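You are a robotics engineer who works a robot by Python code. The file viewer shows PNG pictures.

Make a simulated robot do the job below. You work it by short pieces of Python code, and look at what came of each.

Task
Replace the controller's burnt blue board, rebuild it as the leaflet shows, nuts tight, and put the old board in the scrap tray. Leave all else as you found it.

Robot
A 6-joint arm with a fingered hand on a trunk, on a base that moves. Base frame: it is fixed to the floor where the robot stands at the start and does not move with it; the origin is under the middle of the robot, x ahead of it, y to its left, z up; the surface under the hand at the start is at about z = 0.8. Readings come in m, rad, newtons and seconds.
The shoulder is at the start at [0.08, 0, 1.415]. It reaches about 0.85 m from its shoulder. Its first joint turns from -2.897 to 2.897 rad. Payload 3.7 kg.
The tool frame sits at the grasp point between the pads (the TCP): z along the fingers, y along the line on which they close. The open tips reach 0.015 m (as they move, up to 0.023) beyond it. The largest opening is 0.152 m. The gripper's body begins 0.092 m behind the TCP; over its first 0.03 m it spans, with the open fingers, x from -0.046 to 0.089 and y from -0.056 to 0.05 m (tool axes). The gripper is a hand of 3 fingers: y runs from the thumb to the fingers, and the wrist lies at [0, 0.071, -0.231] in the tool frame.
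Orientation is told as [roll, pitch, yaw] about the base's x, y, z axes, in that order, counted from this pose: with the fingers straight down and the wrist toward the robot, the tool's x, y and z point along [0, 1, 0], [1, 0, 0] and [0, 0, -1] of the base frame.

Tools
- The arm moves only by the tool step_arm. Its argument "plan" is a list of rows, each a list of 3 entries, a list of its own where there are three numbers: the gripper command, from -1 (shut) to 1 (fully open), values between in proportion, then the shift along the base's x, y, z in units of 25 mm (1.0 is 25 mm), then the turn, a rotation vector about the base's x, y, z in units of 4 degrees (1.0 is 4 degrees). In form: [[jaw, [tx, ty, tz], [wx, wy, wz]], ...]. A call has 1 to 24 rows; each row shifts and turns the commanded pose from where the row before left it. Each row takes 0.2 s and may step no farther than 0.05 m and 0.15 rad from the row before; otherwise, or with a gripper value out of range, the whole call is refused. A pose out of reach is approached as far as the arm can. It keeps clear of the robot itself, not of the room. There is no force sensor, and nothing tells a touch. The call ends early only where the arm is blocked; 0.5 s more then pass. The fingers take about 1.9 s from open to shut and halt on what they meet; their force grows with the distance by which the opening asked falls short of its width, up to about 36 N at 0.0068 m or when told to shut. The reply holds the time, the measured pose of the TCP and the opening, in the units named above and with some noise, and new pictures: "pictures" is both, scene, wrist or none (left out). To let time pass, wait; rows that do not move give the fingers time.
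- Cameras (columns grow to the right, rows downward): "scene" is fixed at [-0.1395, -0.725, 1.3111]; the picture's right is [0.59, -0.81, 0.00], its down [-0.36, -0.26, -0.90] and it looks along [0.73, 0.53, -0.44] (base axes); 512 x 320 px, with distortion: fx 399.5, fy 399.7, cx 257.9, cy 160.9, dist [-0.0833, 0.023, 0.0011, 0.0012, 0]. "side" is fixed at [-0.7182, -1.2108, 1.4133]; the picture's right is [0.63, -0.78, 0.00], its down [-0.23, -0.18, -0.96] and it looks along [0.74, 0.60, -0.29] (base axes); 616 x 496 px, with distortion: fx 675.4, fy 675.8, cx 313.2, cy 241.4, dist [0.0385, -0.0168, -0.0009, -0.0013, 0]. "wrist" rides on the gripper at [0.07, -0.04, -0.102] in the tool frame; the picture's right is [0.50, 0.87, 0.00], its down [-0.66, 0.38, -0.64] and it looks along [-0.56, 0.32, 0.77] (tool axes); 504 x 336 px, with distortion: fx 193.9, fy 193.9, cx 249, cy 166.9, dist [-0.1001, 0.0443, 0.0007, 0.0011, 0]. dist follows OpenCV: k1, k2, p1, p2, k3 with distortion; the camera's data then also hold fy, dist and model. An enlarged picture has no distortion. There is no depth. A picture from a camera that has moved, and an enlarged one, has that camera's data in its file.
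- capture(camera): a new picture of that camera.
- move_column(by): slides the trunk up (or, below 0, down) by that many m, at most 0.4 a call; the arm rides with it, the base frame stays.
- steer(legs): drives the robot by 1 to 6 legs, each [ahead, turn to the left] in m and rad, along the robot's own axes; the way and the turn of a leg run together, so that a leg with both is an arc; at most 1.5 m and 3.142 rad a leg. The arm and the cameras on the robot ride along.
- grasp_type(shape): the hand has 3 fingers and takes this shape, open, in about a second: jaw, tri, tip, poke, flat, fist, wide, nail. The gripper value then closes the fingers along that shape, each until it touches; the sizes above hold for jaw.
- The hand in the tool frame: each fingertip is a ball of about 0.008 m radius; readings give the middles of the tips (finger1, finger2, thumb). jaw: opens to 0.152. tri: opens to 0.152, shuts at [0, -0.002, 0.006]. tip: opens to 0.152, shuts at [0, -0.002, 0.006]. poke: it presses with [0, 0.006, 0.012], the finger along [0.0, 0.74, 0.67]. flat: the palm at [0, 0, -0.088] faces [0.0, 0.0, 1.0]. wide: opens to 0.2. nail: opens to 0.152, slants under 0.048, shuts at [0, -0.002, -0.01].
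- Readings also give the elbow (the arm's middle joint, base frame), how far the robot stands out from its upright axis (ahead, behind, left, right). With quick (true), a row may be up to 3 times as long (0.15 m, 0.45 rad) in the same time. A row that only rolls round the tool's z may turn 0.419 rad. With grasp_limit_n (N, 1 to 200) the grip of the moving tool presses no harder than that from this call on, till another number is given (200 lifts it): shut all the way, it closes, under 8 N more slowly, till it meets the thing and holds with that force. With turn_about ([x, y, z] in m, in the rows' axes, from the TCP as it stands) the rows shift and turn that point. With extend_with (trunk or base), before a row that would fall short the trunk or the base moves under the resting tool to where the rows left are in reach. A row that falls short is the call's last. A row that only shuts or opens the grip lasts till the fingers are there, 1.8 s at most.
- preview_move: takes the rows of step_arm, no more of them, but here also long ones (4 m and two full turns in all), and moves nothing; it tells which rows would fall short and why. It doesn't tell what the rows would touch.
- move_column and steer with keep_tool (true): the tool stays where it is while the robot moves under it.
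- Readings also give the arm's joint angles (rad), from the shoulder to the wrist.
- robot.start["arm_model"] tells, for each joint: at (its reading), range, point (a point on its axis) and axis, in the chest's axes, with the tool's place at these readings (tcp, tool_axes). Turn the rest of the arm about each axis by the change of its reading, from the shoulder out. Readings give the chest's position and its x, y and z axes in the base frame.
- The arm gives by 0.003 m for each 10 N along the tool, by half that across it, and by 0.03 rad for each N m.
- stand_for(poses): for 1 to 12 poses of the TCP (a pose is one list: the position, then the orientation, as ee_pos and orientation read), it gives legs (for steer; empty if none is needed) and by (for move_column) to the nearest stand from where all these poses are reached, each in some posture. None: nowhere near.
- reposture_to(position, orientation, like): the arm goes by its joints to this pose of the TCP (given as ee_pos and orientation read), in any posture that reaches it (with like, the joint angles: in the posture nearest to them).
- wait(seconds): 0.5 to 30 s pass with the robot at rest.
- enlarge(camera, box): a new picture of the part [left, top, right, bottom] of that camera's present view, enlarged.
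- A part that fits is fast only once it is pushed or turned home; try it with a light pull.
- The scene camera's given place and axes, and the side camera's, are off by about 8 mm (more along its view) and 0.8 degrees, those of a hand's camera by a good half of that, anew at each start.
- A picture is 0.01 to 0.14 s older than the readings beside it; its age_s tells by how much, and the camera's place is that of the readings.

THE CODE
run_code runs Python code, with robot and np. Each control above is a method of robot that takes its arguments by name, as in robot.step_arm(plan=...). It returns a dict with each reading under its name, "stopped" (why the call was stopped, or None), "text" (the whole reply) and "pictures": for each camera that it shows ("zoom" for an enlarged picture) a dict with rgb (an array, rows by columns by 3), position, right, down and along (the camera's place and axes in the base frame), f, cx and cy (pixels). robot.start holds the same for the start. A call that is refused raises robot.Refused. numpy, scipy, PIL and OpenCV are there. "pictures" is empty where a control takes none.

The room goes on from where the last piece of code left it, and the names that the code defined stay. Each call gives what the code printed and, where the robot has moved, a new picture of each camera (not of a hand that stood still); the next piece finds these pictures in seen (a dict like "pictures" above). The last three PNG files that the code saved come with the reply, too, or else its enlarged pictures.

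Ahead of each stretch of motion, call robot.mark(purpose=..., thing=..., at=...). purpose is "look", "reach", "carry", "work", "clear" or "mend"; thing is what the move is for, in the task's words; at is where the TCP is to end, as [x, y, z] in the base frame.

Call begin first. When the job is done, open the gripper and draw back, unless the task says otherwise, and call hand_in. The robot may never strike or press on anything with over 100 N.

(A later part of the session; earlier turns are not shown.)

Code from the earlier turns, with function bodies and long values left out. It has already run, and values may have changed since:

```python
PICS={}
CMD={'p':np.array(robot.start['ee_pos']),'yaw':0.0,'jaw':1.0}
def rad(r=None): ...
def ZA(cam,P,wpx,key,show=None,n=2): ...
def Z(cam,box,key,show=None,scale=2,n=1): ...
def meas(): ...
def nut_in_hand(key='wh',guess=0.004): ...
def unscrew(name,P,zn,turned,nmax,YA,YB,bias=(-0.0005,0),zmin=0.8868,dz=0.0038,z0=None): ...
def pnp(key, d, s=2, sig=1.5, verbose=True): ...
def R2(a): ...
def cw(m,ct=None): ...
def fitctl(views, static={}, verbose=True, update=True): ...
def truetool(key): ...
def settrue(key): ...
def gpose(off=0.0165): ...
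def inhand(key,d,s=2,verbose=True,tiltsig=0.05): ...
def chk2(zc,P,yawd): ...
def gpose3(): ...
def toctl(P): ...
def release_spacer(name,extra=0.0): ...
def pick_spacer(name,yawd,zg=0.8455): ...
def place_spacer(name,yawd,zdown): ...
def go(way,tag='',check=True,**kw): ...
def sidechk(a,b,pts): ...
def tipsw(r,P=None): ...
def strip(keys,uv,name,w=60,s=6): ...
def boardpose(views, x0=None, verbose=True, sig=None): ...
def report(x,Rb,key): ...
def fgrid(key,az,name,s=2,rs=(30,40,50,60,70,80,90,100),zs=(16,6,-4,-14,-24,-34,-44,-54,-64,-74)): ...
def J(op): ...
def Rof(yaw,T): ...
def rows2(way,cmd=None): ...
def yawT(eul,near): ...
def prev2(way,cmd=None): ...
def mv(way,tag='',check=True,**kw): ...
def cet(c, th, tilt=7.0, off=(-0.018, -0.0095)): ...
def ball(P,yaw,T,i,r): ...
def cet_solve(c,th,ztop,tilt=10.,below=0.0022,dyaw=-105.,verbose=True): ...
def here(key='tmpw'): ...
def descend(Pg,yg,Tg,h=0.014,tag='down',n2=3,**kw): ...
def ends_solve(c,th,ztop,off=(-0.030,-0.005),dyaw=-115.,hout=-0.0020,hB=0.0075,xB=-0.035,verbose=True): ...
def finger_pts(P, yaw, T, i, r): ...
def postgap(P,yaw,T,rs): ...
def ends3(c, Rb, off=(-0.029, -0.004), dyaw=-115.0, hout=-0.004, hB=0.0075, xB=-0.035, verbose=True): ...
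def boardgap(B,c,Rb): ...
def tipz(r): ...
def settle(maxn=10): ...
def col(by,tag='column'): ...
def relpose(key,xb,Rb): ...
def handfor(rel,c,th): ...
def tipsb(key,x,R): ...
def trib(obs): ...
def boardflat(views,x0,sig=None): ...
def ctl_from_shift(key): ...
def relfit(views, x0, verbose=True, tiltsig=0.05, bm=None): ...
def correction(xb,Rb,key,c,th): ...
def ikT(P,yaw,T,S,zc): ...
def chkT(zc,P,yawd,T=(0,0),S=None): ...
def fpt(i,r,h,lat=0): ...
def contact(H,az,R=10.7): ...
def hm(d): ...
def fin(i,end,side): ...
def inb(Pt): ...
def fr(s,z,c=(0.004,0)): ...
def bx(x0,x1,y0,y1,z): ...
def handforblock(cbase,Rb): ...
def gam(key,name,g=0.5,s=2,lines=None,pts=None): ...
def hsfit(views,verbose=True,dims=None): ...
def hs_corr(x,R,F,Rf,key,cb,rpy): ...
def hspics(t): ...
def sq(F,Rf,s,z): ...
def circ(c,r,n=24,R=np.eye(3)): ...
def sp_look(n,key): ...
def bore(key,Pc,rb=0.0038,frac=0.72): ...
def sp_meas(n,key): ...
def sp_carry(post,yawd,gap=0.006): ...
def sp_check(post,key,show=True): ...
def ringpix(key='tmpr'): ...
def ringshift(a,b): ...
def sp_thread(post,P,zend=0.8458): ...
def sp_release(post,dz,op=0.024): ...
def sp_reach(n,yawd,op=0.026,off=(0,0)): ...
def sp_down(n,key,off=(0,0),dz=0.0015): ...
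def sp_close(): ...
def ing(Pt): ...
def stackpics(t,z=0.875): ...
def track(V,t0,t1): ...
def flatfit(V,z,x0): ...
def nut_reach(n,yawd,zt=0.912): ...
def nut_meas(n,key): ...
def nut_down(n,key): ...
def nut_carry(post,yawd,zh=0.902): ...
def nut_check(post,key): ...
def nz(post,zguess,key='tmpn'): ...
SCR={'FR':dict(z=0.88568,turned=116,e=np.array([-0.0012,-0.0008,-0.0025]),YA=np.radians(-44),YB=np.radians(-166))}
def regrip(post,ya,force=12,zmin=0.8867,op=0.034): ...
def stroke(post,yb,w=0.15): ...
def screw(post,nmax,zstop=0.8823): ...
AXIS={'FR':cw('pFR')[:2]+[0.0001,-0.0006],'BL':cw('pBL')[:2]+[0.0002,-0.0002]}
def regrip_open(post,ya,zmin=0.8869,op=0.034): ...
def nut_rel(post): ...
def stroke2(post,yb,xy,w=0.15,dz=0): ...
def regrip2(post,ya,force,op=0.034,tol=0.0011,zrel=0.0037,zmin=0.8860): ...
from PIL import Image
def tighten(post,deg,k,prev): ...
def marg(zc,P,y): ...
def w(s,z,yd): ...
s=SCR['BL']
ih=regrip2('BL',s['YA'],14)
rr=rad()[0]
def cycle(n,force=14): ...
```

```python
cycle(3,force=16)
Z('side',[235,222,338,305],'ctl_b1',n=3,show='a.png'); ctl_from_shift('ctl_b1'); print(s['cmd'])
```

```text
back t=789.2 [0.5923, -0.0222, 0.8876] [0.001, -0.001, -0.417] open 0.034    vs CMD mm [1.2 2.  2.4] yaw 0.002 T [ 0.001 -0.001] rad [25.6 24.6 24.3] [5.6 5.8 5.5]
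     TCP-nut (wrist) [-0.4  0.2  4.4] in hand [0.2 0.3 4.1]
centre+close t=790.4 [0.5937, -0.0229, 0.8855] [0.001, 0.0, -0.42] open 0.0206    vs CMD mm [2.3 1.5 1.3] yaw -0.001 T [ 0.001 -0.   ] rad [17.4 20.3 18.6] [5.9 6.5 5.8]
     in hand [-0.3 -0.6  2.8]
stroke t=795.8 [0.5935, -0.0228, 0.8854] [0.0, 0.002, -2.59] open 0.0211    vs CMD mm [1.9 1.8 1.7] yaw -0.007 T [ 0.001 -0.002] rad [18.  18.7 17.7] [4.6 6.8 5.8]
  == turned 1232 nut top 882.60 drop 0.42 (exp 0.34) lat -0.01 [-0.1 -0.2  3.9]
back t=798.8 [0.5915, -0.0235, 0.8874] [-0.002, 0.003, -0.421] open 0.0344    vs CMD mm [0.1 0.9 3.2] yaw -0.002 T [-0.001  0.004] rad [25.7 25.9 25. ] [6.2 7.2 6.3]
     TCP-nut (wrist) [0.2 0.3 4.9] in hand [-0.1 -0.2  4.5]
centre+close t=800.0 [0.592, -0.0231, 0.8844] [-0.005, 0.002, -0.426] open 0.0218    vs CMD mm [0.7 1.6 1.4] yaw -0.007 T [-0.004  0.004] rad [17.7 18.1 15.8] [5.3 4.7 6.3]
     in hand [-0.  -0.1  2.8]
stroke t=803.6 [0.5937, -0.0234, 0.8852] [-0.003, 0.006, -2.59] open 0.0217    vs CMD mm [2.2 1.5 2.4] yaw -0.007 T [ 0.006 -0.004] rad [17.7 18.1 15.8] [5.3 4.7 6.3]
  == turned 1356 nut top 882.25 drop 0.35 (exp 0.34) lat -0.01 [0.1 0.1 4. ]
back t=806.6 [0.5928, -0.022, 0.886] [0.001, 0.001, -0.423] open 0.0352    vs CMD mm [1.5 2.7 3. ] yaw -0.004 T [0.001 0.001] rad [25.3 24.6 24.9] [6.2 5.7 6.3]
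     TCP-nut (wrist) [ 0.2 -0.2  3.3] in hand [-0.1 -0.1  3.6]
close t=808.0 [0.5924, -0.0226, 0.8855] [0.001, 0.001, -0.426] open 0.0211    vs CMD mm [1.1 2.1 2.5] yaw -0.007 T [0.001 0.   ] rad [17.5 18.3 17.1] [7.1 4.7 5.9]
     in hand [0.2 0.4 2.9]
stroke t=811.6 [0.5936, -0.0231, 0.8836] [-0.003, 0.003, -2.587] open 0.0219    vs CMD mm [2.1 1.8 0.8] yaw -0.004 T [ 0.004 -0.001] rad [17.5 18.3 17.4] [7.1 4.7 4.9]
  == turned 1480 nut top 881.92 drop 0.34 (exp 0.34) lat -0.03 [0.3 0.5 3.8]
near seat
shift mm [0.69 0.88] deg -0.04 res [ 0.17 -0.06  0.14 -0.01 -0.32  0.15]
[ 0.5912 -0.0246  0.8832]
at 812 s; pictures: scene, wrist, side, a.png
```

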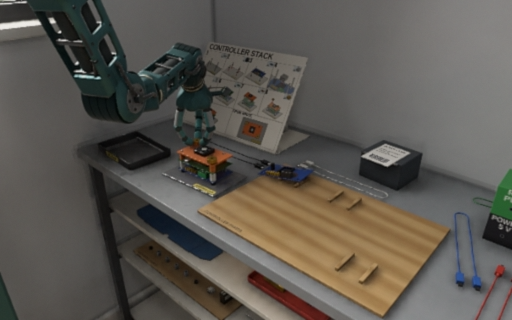

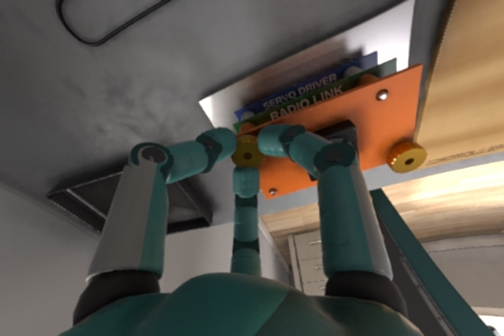

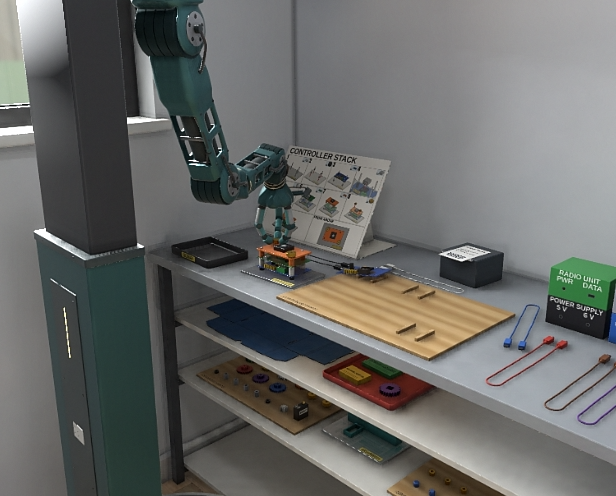

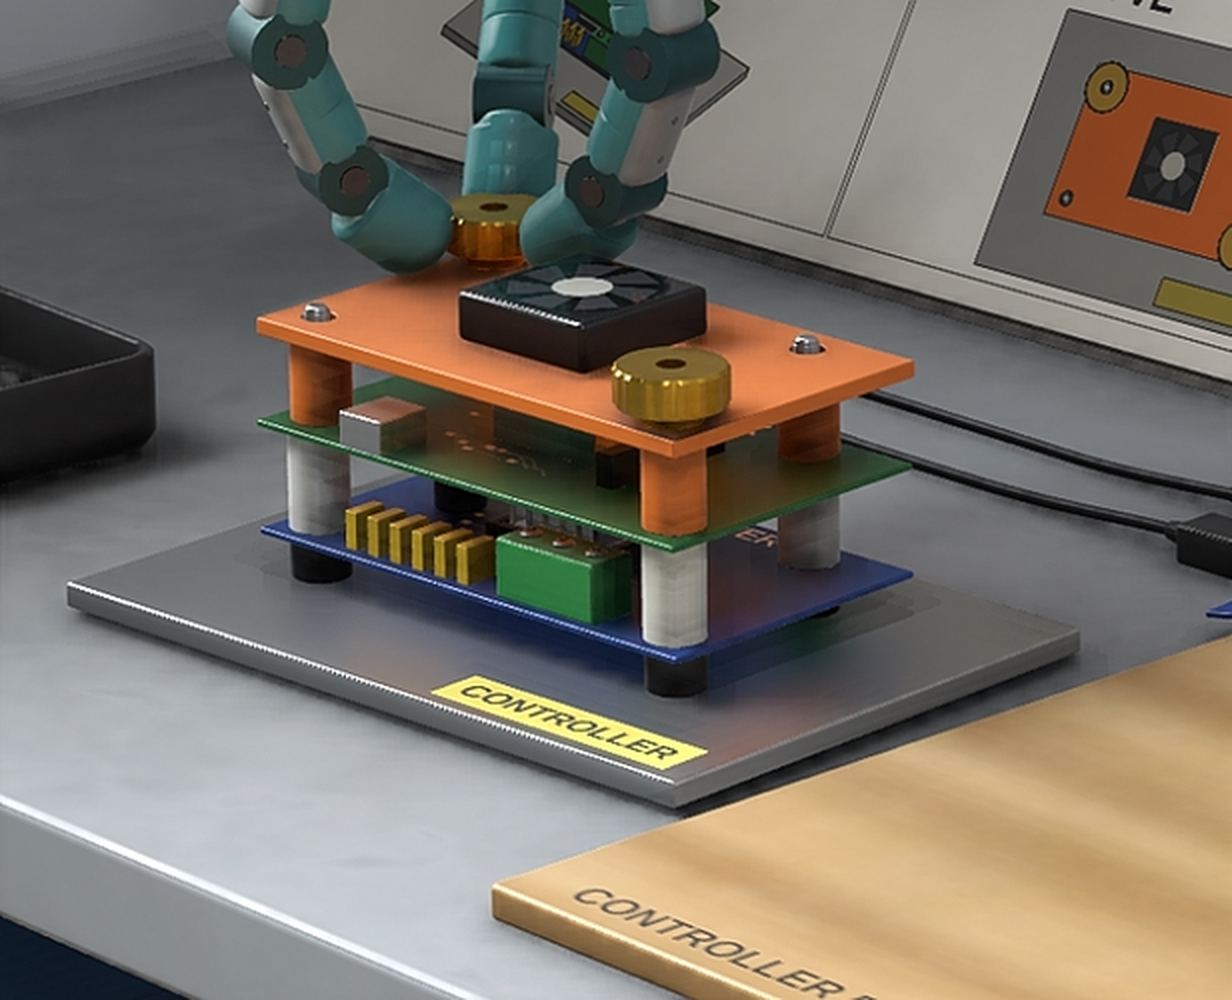

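```python
robot.mark(purpose='work',thing='tighten the back left nut',at=[*AXIS['BL'],0.886])
s['cmd']=s['cmd']+[0,0,0.0003]
ih=regrip2('BL',s['YA'],18,zrel=0.0034,tol=0.0013)
rr=rad()[0]
Z('wrist',[215,120,280,180],'wl0',n=3)
if rr.max()-rr.min()<4.5 and ih[2]<5.9 and rr.mean()>16.2:
    mv([dict(yaw=CMD['yaw']-np.radians(90),w=0.14,ease=True)],'tighten'); s['turned']+=90
    def tcheck(post,k,prev):
        Z('wrist',[215,120,280,180],k,n=3)
        Z('side',[235,222,338,305],'ctl_'+k,n=3); ctl_from_shift('ctl_'+k)
        print('top',nz(post,0.8817), nut_in_hand())
        ZA('side',np.r_[AXIS[post],0.878],44,'s'+k,show='b.png',n=3)
        a=np.concatenate([PICS[prev]['rgb'],PICS[k]['rgb']],1); Image.fromarray(a.astype(np.uint8)).resize((a.shape[1]*3//2,a.shape[0]*3//2),Image.LANCZOS).save('a.png')
    tcheck('BL','wl1','wl0')
```

```text
back t=814.8 [0.591, -0.0222, 0.8862] [0.0, 0.004, -0.422] open 0.0353    vs CMD mm [-0.2  2.4  2.7] yaw -0.003 T [0.002 0.004] rad [25.6 25.1 25. ] [6.2 5.9 6.5]
     TCP-nut (wrist) [-0.4  0.7  4.3] in hand [0.2 0.3 3.2]
close t=816.3 [0.5924, -0.0221, 0.885] [0.0, 0.001, -0.424] open 0.0215    vs CMD mm [1.2 2.5 1.5] yaw -0.005 T [0.    0.001] rad [17.3 19.8 17.3] [5.7 6.  4.9]
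     in hand [-0.  -0.   2.5]
tighten t=819.4 [0.5939, -0.0228, 0.8866] [-0.003, 0.005, -1.994] open 0.021    vs CMD mm [2.7 1.8 3.1] yaw -0.004 T [0.006 0.001] rad [17.3 18.5 17.3] [5.7 4.4 4.9]
shift mm [0.67 0.87] deg -0.06 res [ 0.18 -0.07  0.16 -0.01 -0.35  0.17]
top (np.float64(0.8817531726863184), np.float64(-0.00019301967531140635)) [0.1 0.1 3.5]
at 819 s; pictures: scene, wrist, side, b.png, a.png
```

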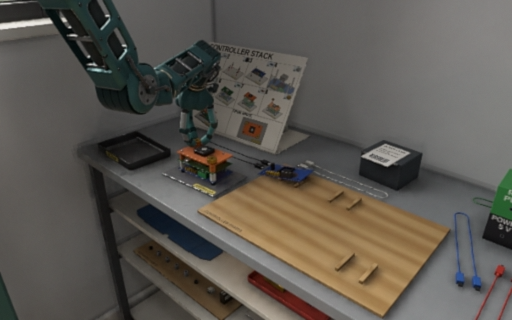

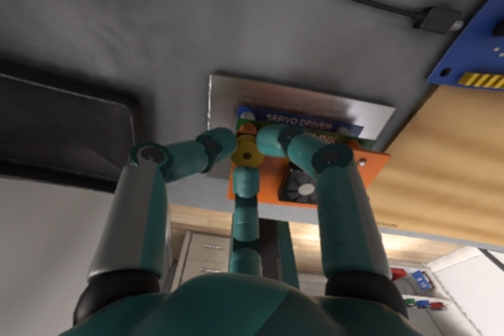

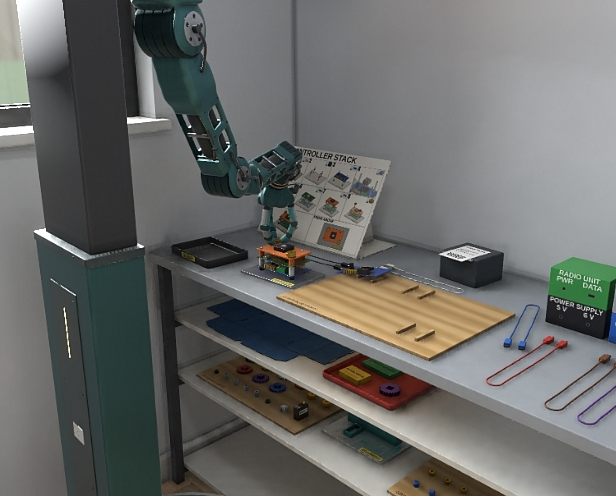

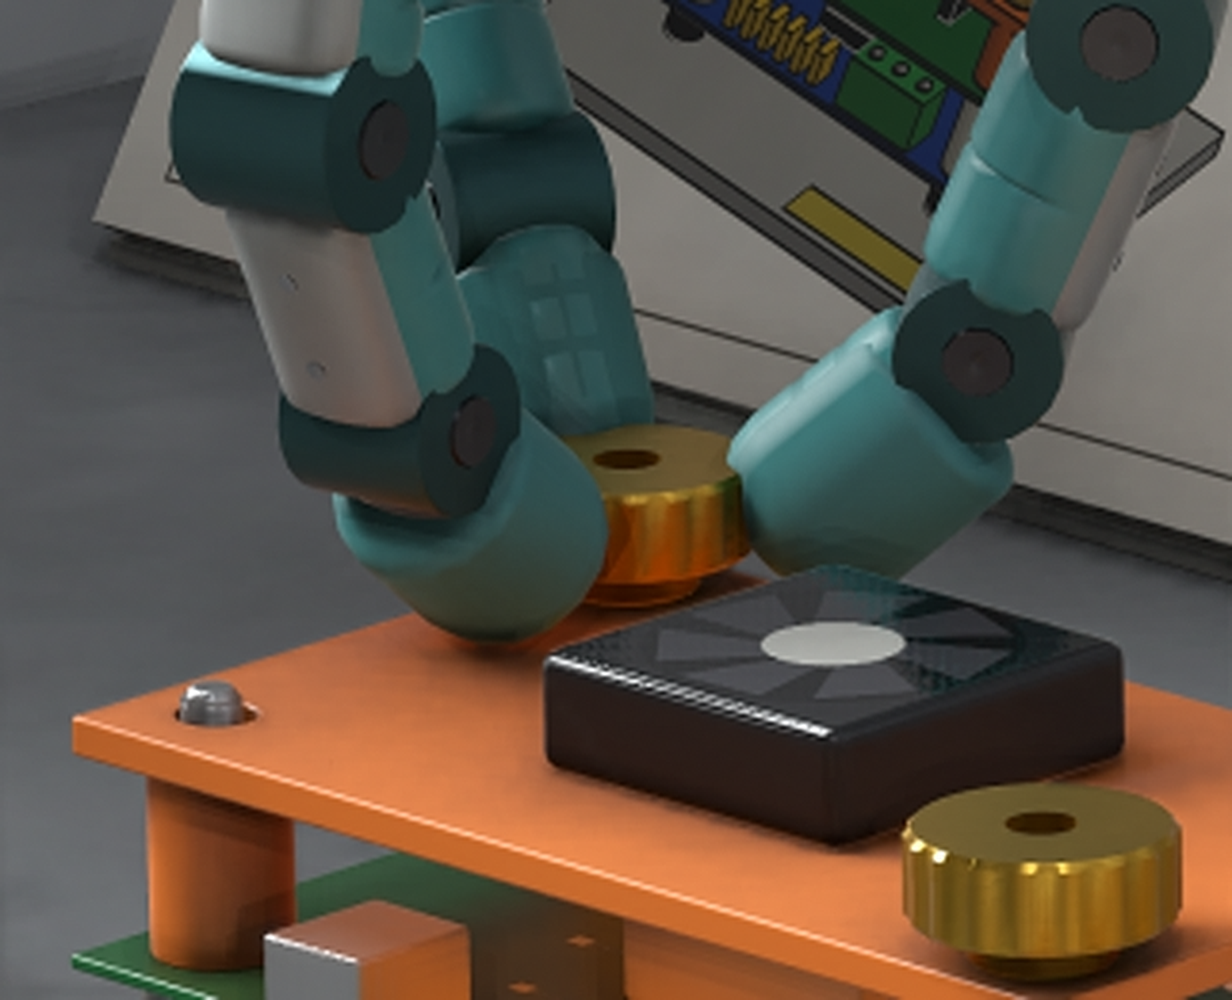

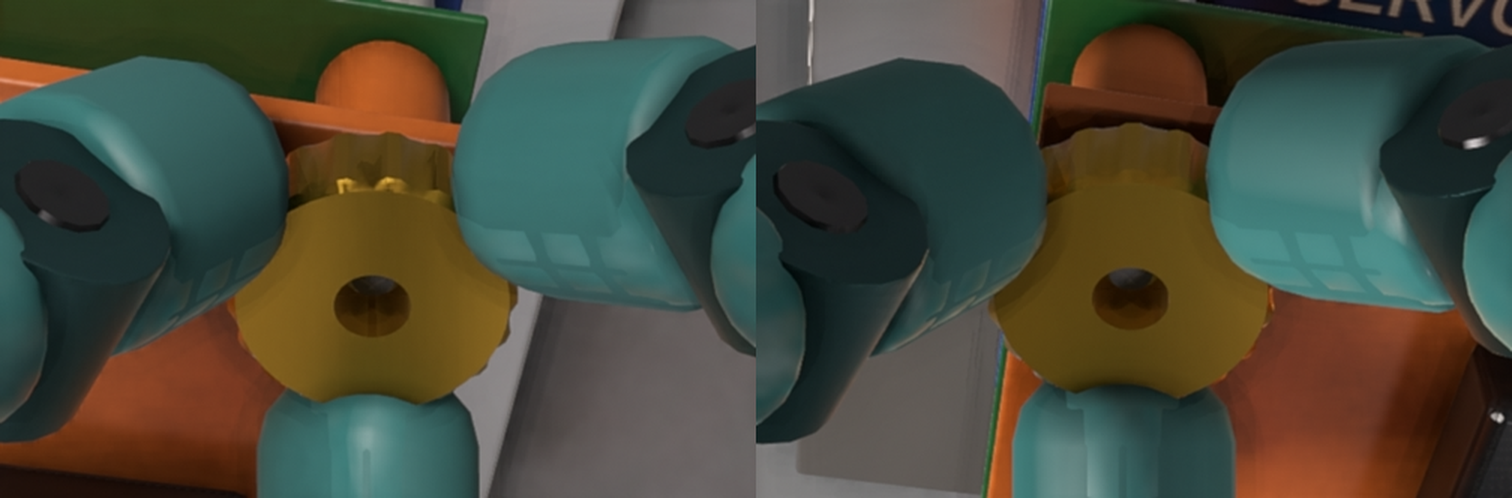

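```python
mv([dict(yaw=np.radians(-149),w=0.11,ease=True)],'tighten'); s['turned']+=35
tcheck('BL','wl2','wl1')
```

```text
tighten t=821.3 [0.5944, -0.0242, 0.8859] [-0.004, 0.008, -2.601] open 0.0216    vs CMD mm [3.2 0.4 2.4] yaw -0.000 T [ 0.008 -0.005] rad [17.3 18.5 17.3] [5.7 4.4 4.9]
shift mm [0.72 0.95] deg -0.06 res [ 0.25  0.08  0.11 -0.1  -0.37  0.13]
top (np.float64(0.8816444244199493), np.float64(-2.871292268788742e-05)) [-0.2 -0.3  4.8]
at 821 s; pictures: scene, wrist, side, b.png, a.png
```

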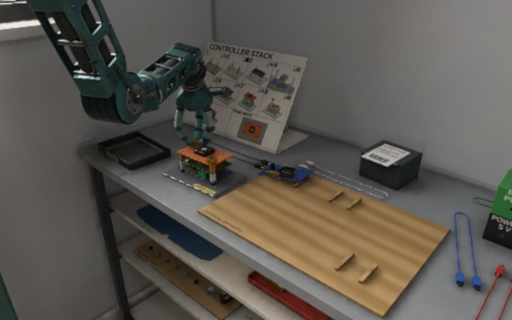

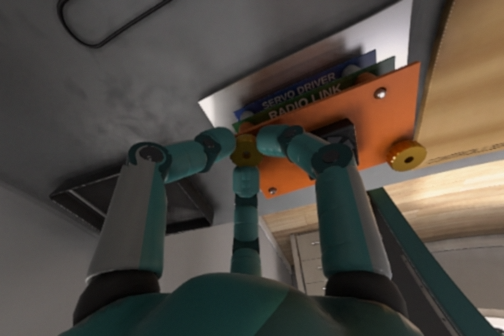

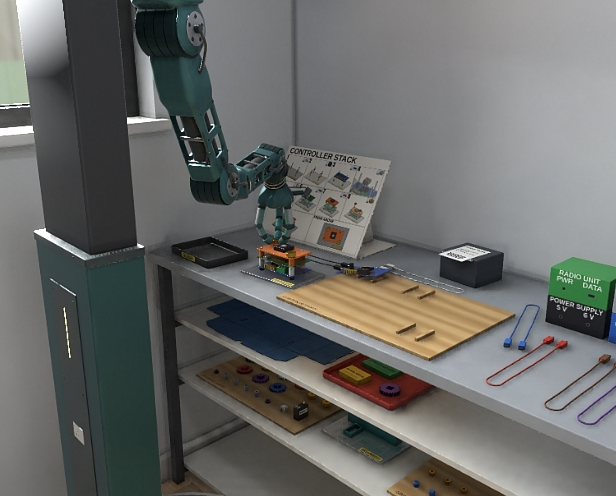

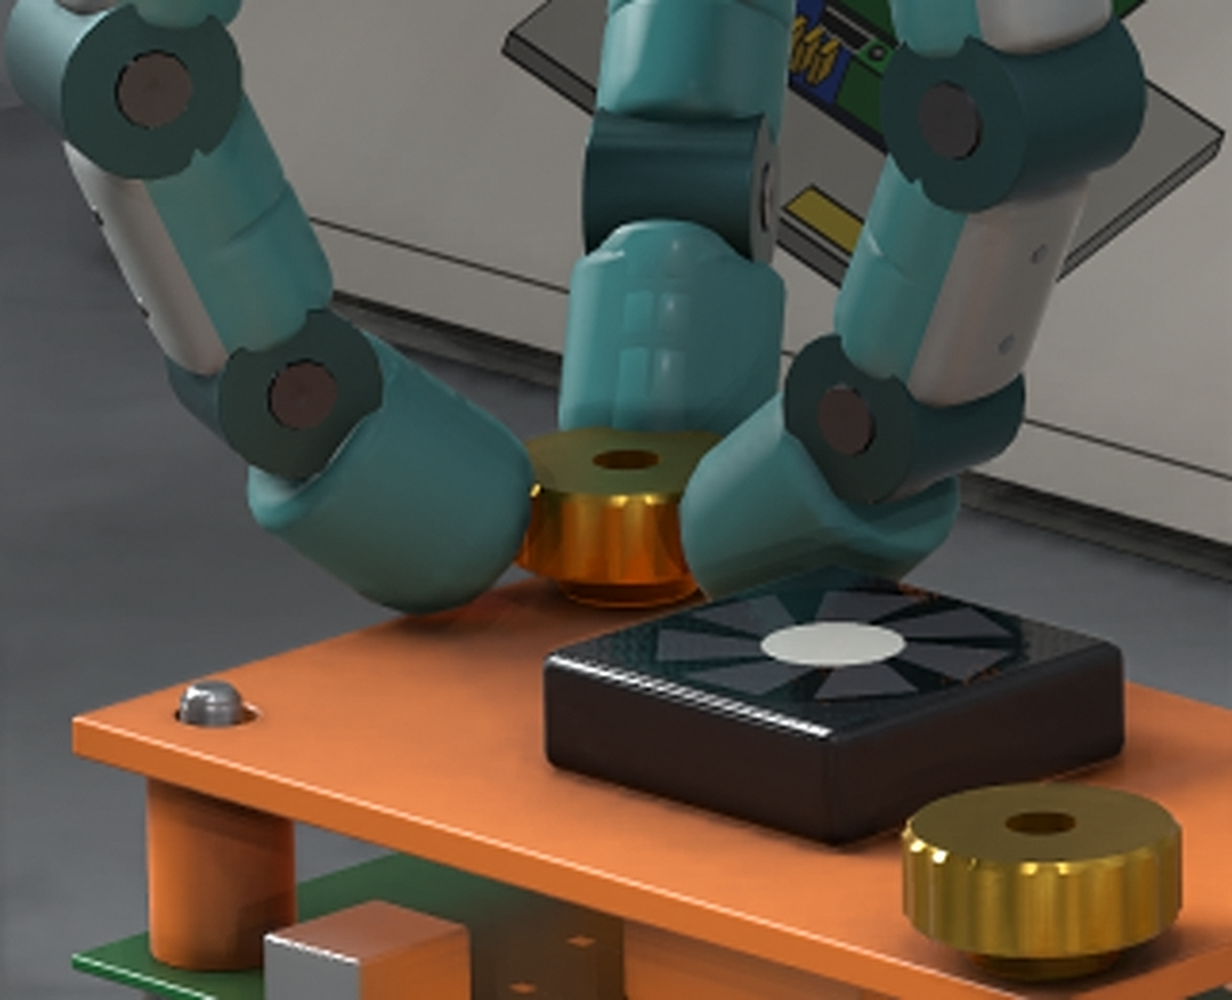

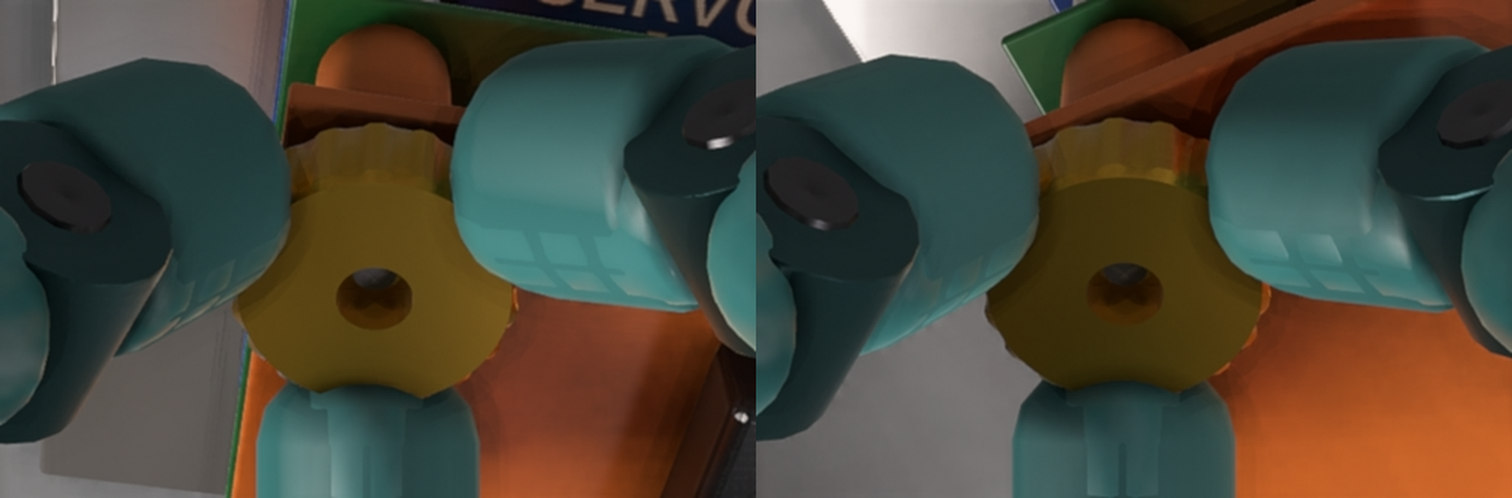

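```python
s['z']=0.88164; s['cmd']=s['cmd']+[0.0003,0,0]
ih=regrip2('BL',np.radians(-50),18,zrel=0.0034,tol=0.0013)
rr=rad()[0]
Z('wrist',[215,120,280,180],'wl3',n=3); ZA('side',np.r_[AXIS['BL'],0.878],44,'swl3',show='c.png',n=3)
if rr.max()-rr.min()<4.5 and ih[2]<5.9 and rr.mean()>16.2:
    mv([dict(yaw=CMD['yaw']-np.radians(30),w=0.105,ease=True)],'tighten'); s['turned']+=30
    tcheck('BL','wl4','wl3')
```

```text
back t=824.2 [0.5912, -0.022, 0.8857] [-0.002, 0.004, -0.878] open 0.0345    vs CMD mm [-0.5  3.   2.3] yaw -0.005 T [0.002 0.004] rad [26.8 25.4 24.9] [6.  6.  5.8]
     TCP-nut (wrist) [-0.4  0.3  4.5] in hand [0.2 0.4 4.4]
close t=828.0 [0.5921, -0.0246, 0.8859] [-0.003, 0.002, -0.879] open 0.0218    vs CMD mm [0.4 0.4 2.5] yaw -0.006 T [-0.     0.004] rad [17.7 17.8 17.3] [6.  4.8 6.1]
     in hand [0.  0.1 3.7]
tighten t=829.7 [0.5932, -0.0234, 0.8858] [-0.003, 0.003, -1.399] open 0.0223    vs CMD mm [1.5 1.6 2.4] yaw -0.003 T [0.002 0.003] rad [17.7 18.7 17.3] [6.  5.2 6.1]
shift mm [0.86 0.78] deg -0.15 res [ 0.11 -0.06  0.11 -0.01 -0.23  0.12]
top (np.float64(0.8821339569383585), np.float64(-0.0019796177048510555)) [0.  0.1 4.2]
at 830 s; pictures: scene, wrist, side, c.png, b.png, a.png
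```

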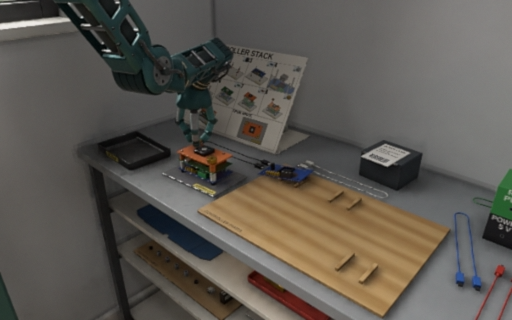

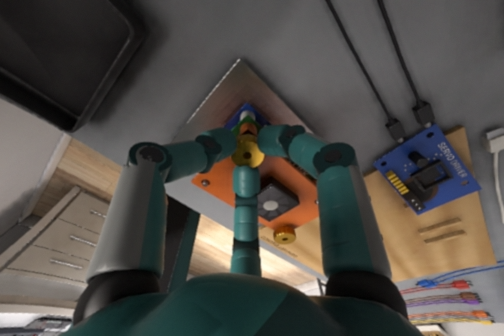

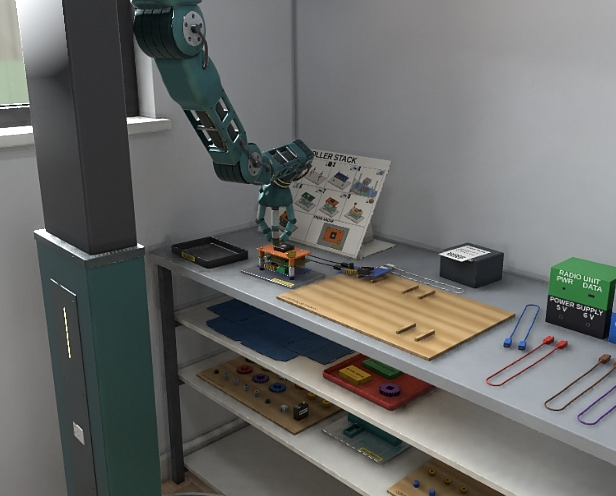

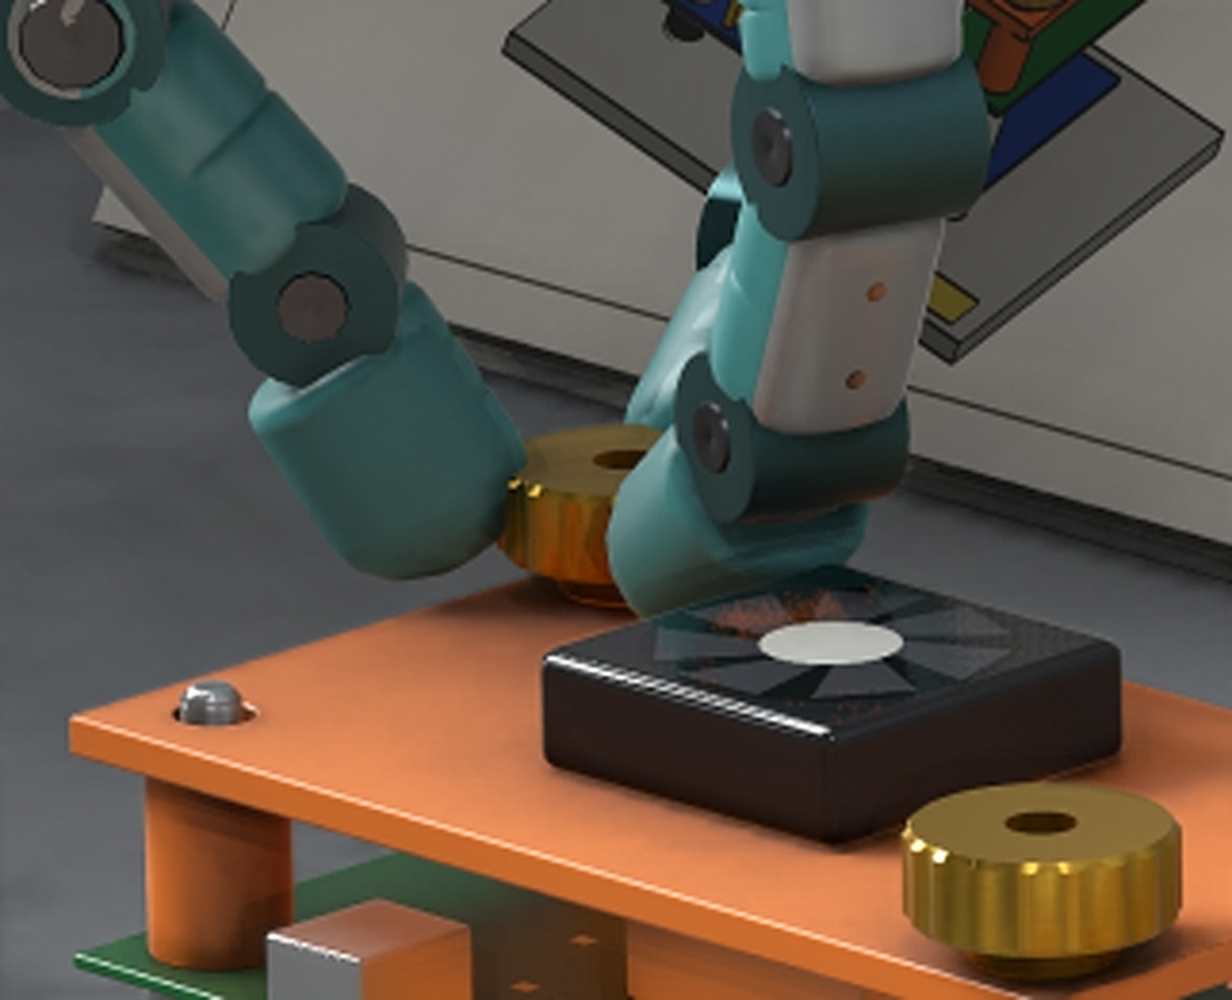

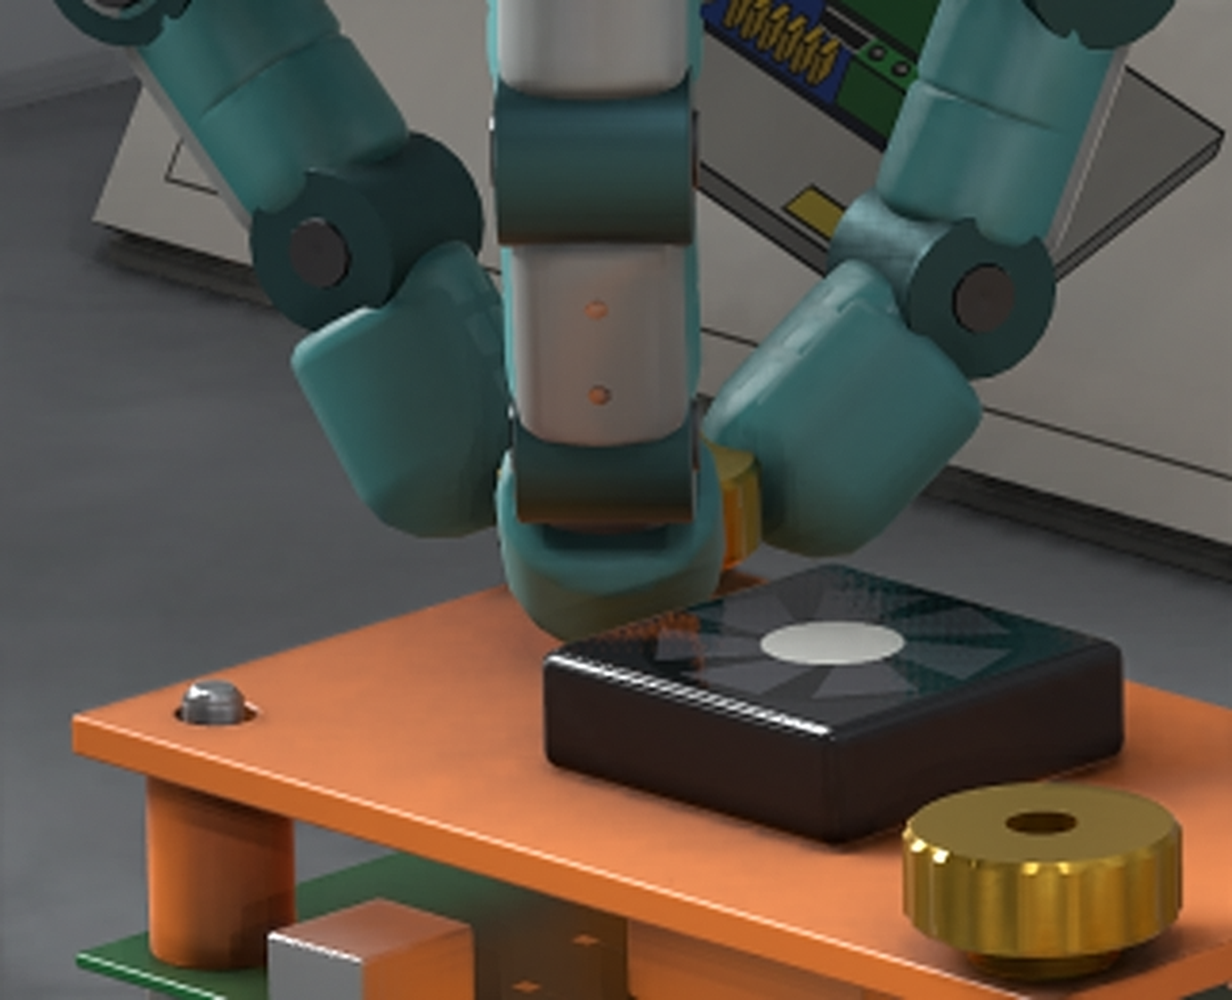

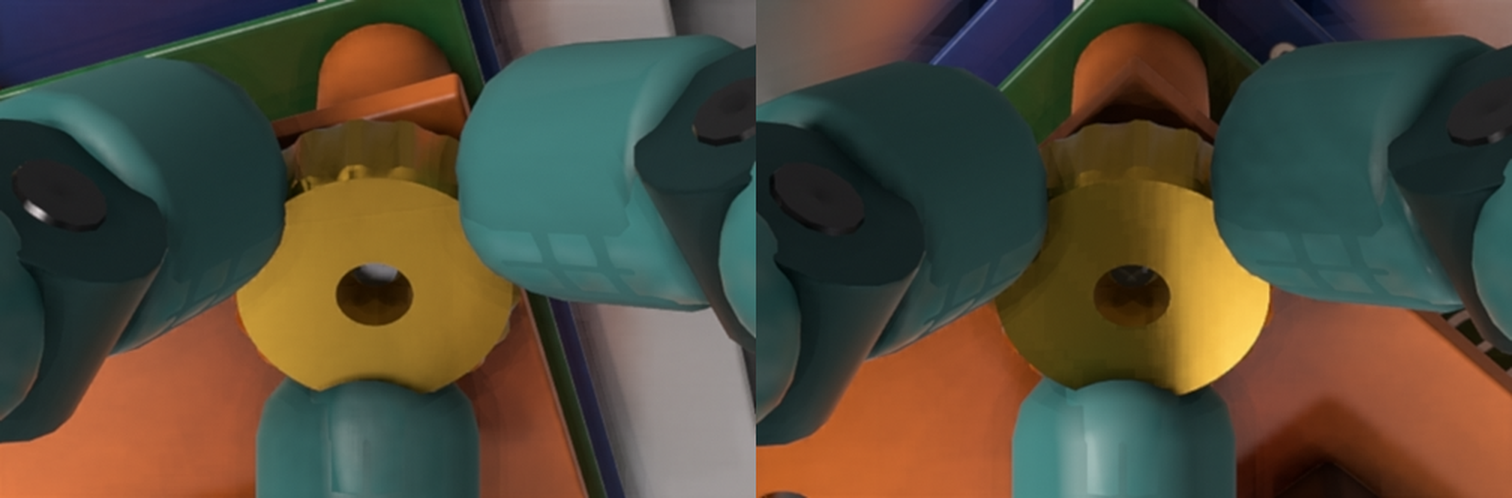

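```python
mv([dict(yaw=CMD['yaw']-np.radians(45),w=0.105,ease=True)],'tighten'); s['turned']+=45
tcheck('BL','wl5','wl4')
a=np.concatenate([PICS[k]['rgb'][190:320,230:400] for k in ('swl1','swl2','swl3','swl5')],1); Image.fromarray(a.astype(np.uint8)).resize((a.shape[1]*5//2,a.shape[0]*5//2),Image.LANCZOS).save('c.png')
```

```text
tighten t=832.0 [0.5936, -0.0231, 0.8861] [-0.004, 0.003, -2.179] open 0.0219    vs CMD mm [1.9 1.9 2.7] yaw 0.003 T [0.005 0.002] rad [19.3 18.7 16.1] [5.9 5.2 5. ]
shift mm [0.82 0.76] deg -0.16 res [ 0.14 -0.06  0.12  0.   -0.26  0.12]
top (np.float64(0.8816835433600733), np.float64(0.00014467644064906844)) [0.5 0.9 5.1]
at 832 s; pictures: scene, wrist, side, b.png, a.png, c.png
```

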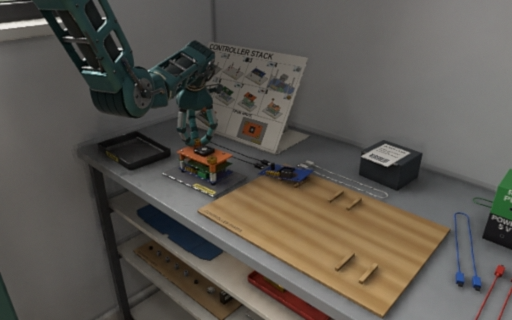

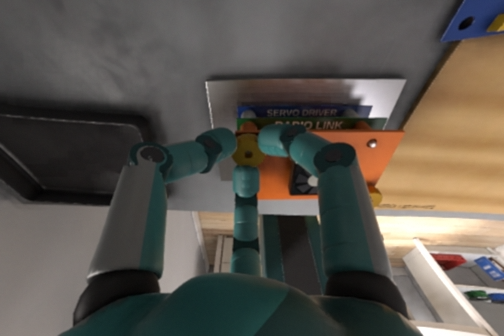

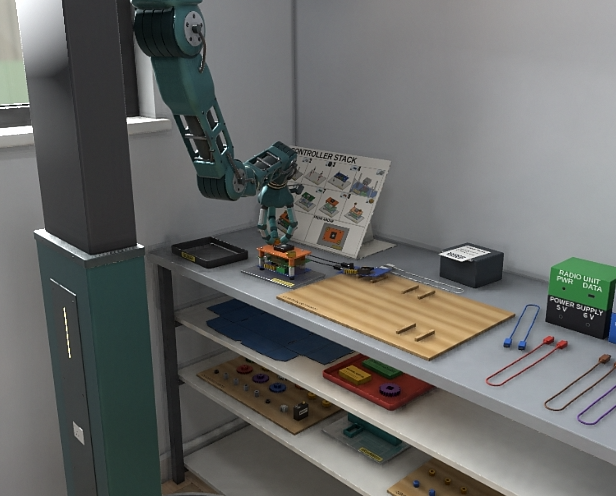

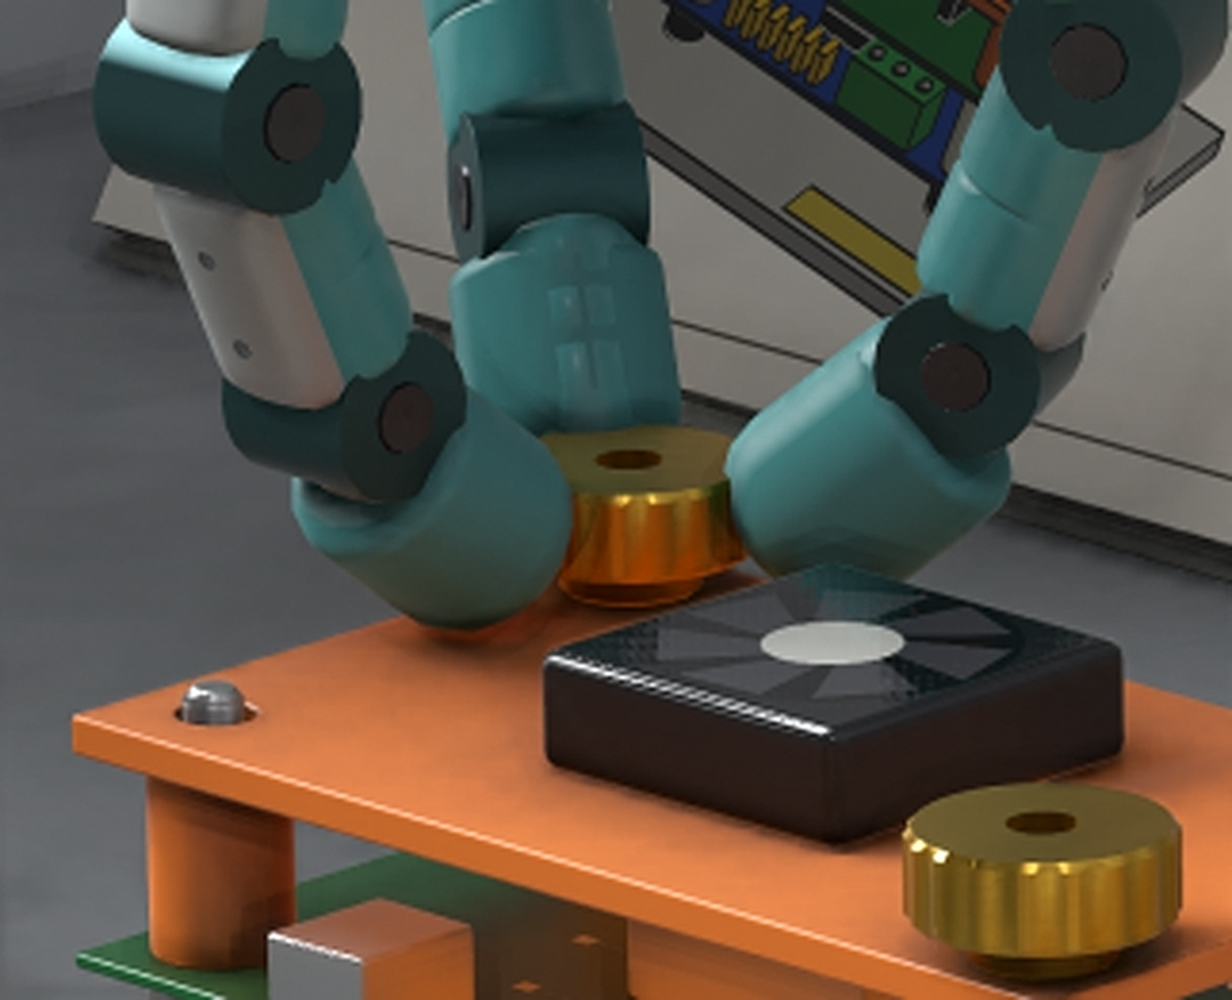

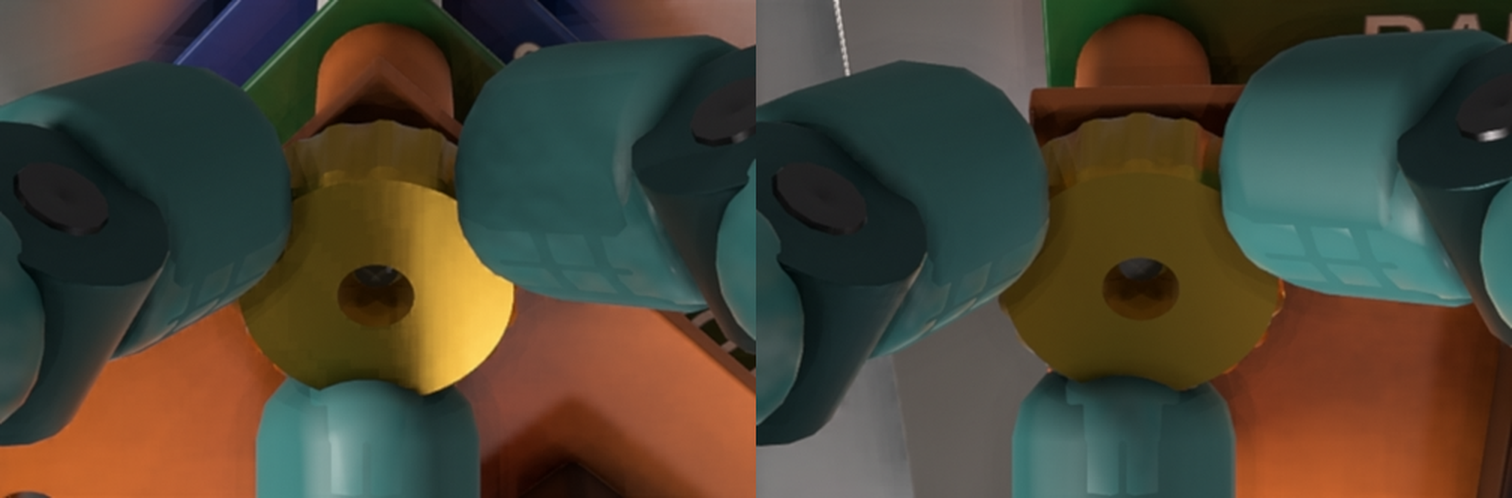

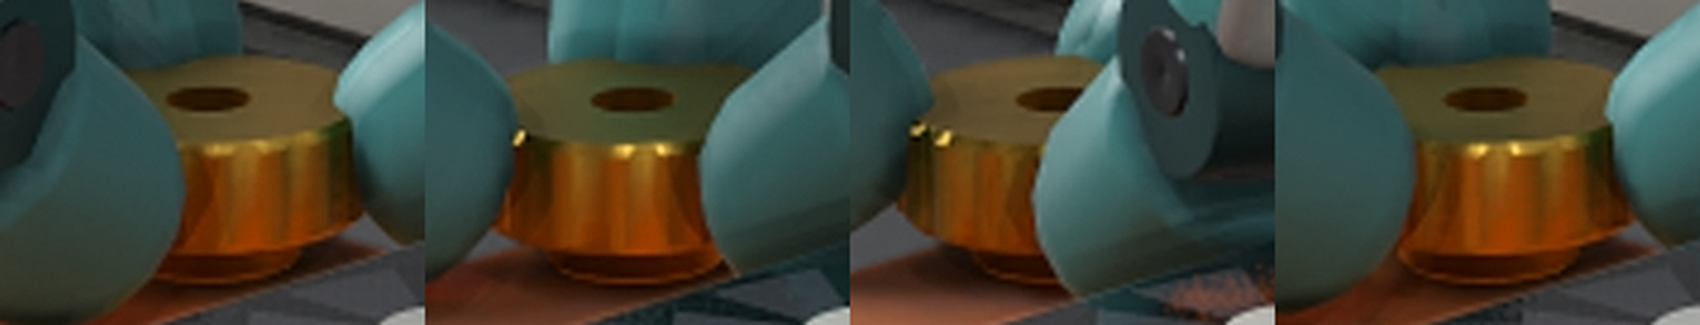

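```python
mv([dict(dp=[0,0,-0.0006],jaw=-1,n=1),dict(dyaw=-np.radians(2.5),n=1),dict(dyaw=-np.radians(2.5),n=1)],'nip',grasp_limit_n=28); s['turned']+=5
tcheck('BL','wl6','wl5')
a=np.concatenate([PICS[k]['rgb'][190:320,230:400] for k in ('swl2','swl5','swl6')],1); Image.fromarray(a.astype(np.uint8)).resize((a.shape[1]*3,a.shape[0]*3),Image.LANCZOS).save('c.png')
```

```text
nip t=833.1 [0.5932, -0.0209, 0.8852] [0.001, 0.006, -2.259] open 0.022    vs CMD mm [1.5 4.1 2.4] yaw 0.010 T [ 0.004 -0.005] rad [19.1 18.1 15.1] [6.3 5.1 4.5]
shift mm [0.84 0.76] deg -0.16 res [ 0.11 -0.05  0.1   0.01 -0.21  0.09]
top (np.float64(0.8816812907333627), np.float64(0.00016583466370413642)) [0.9 1.6 4.3]
at 833 s; pictures: scene, wrist, side, b.png, a.png, c.png
```

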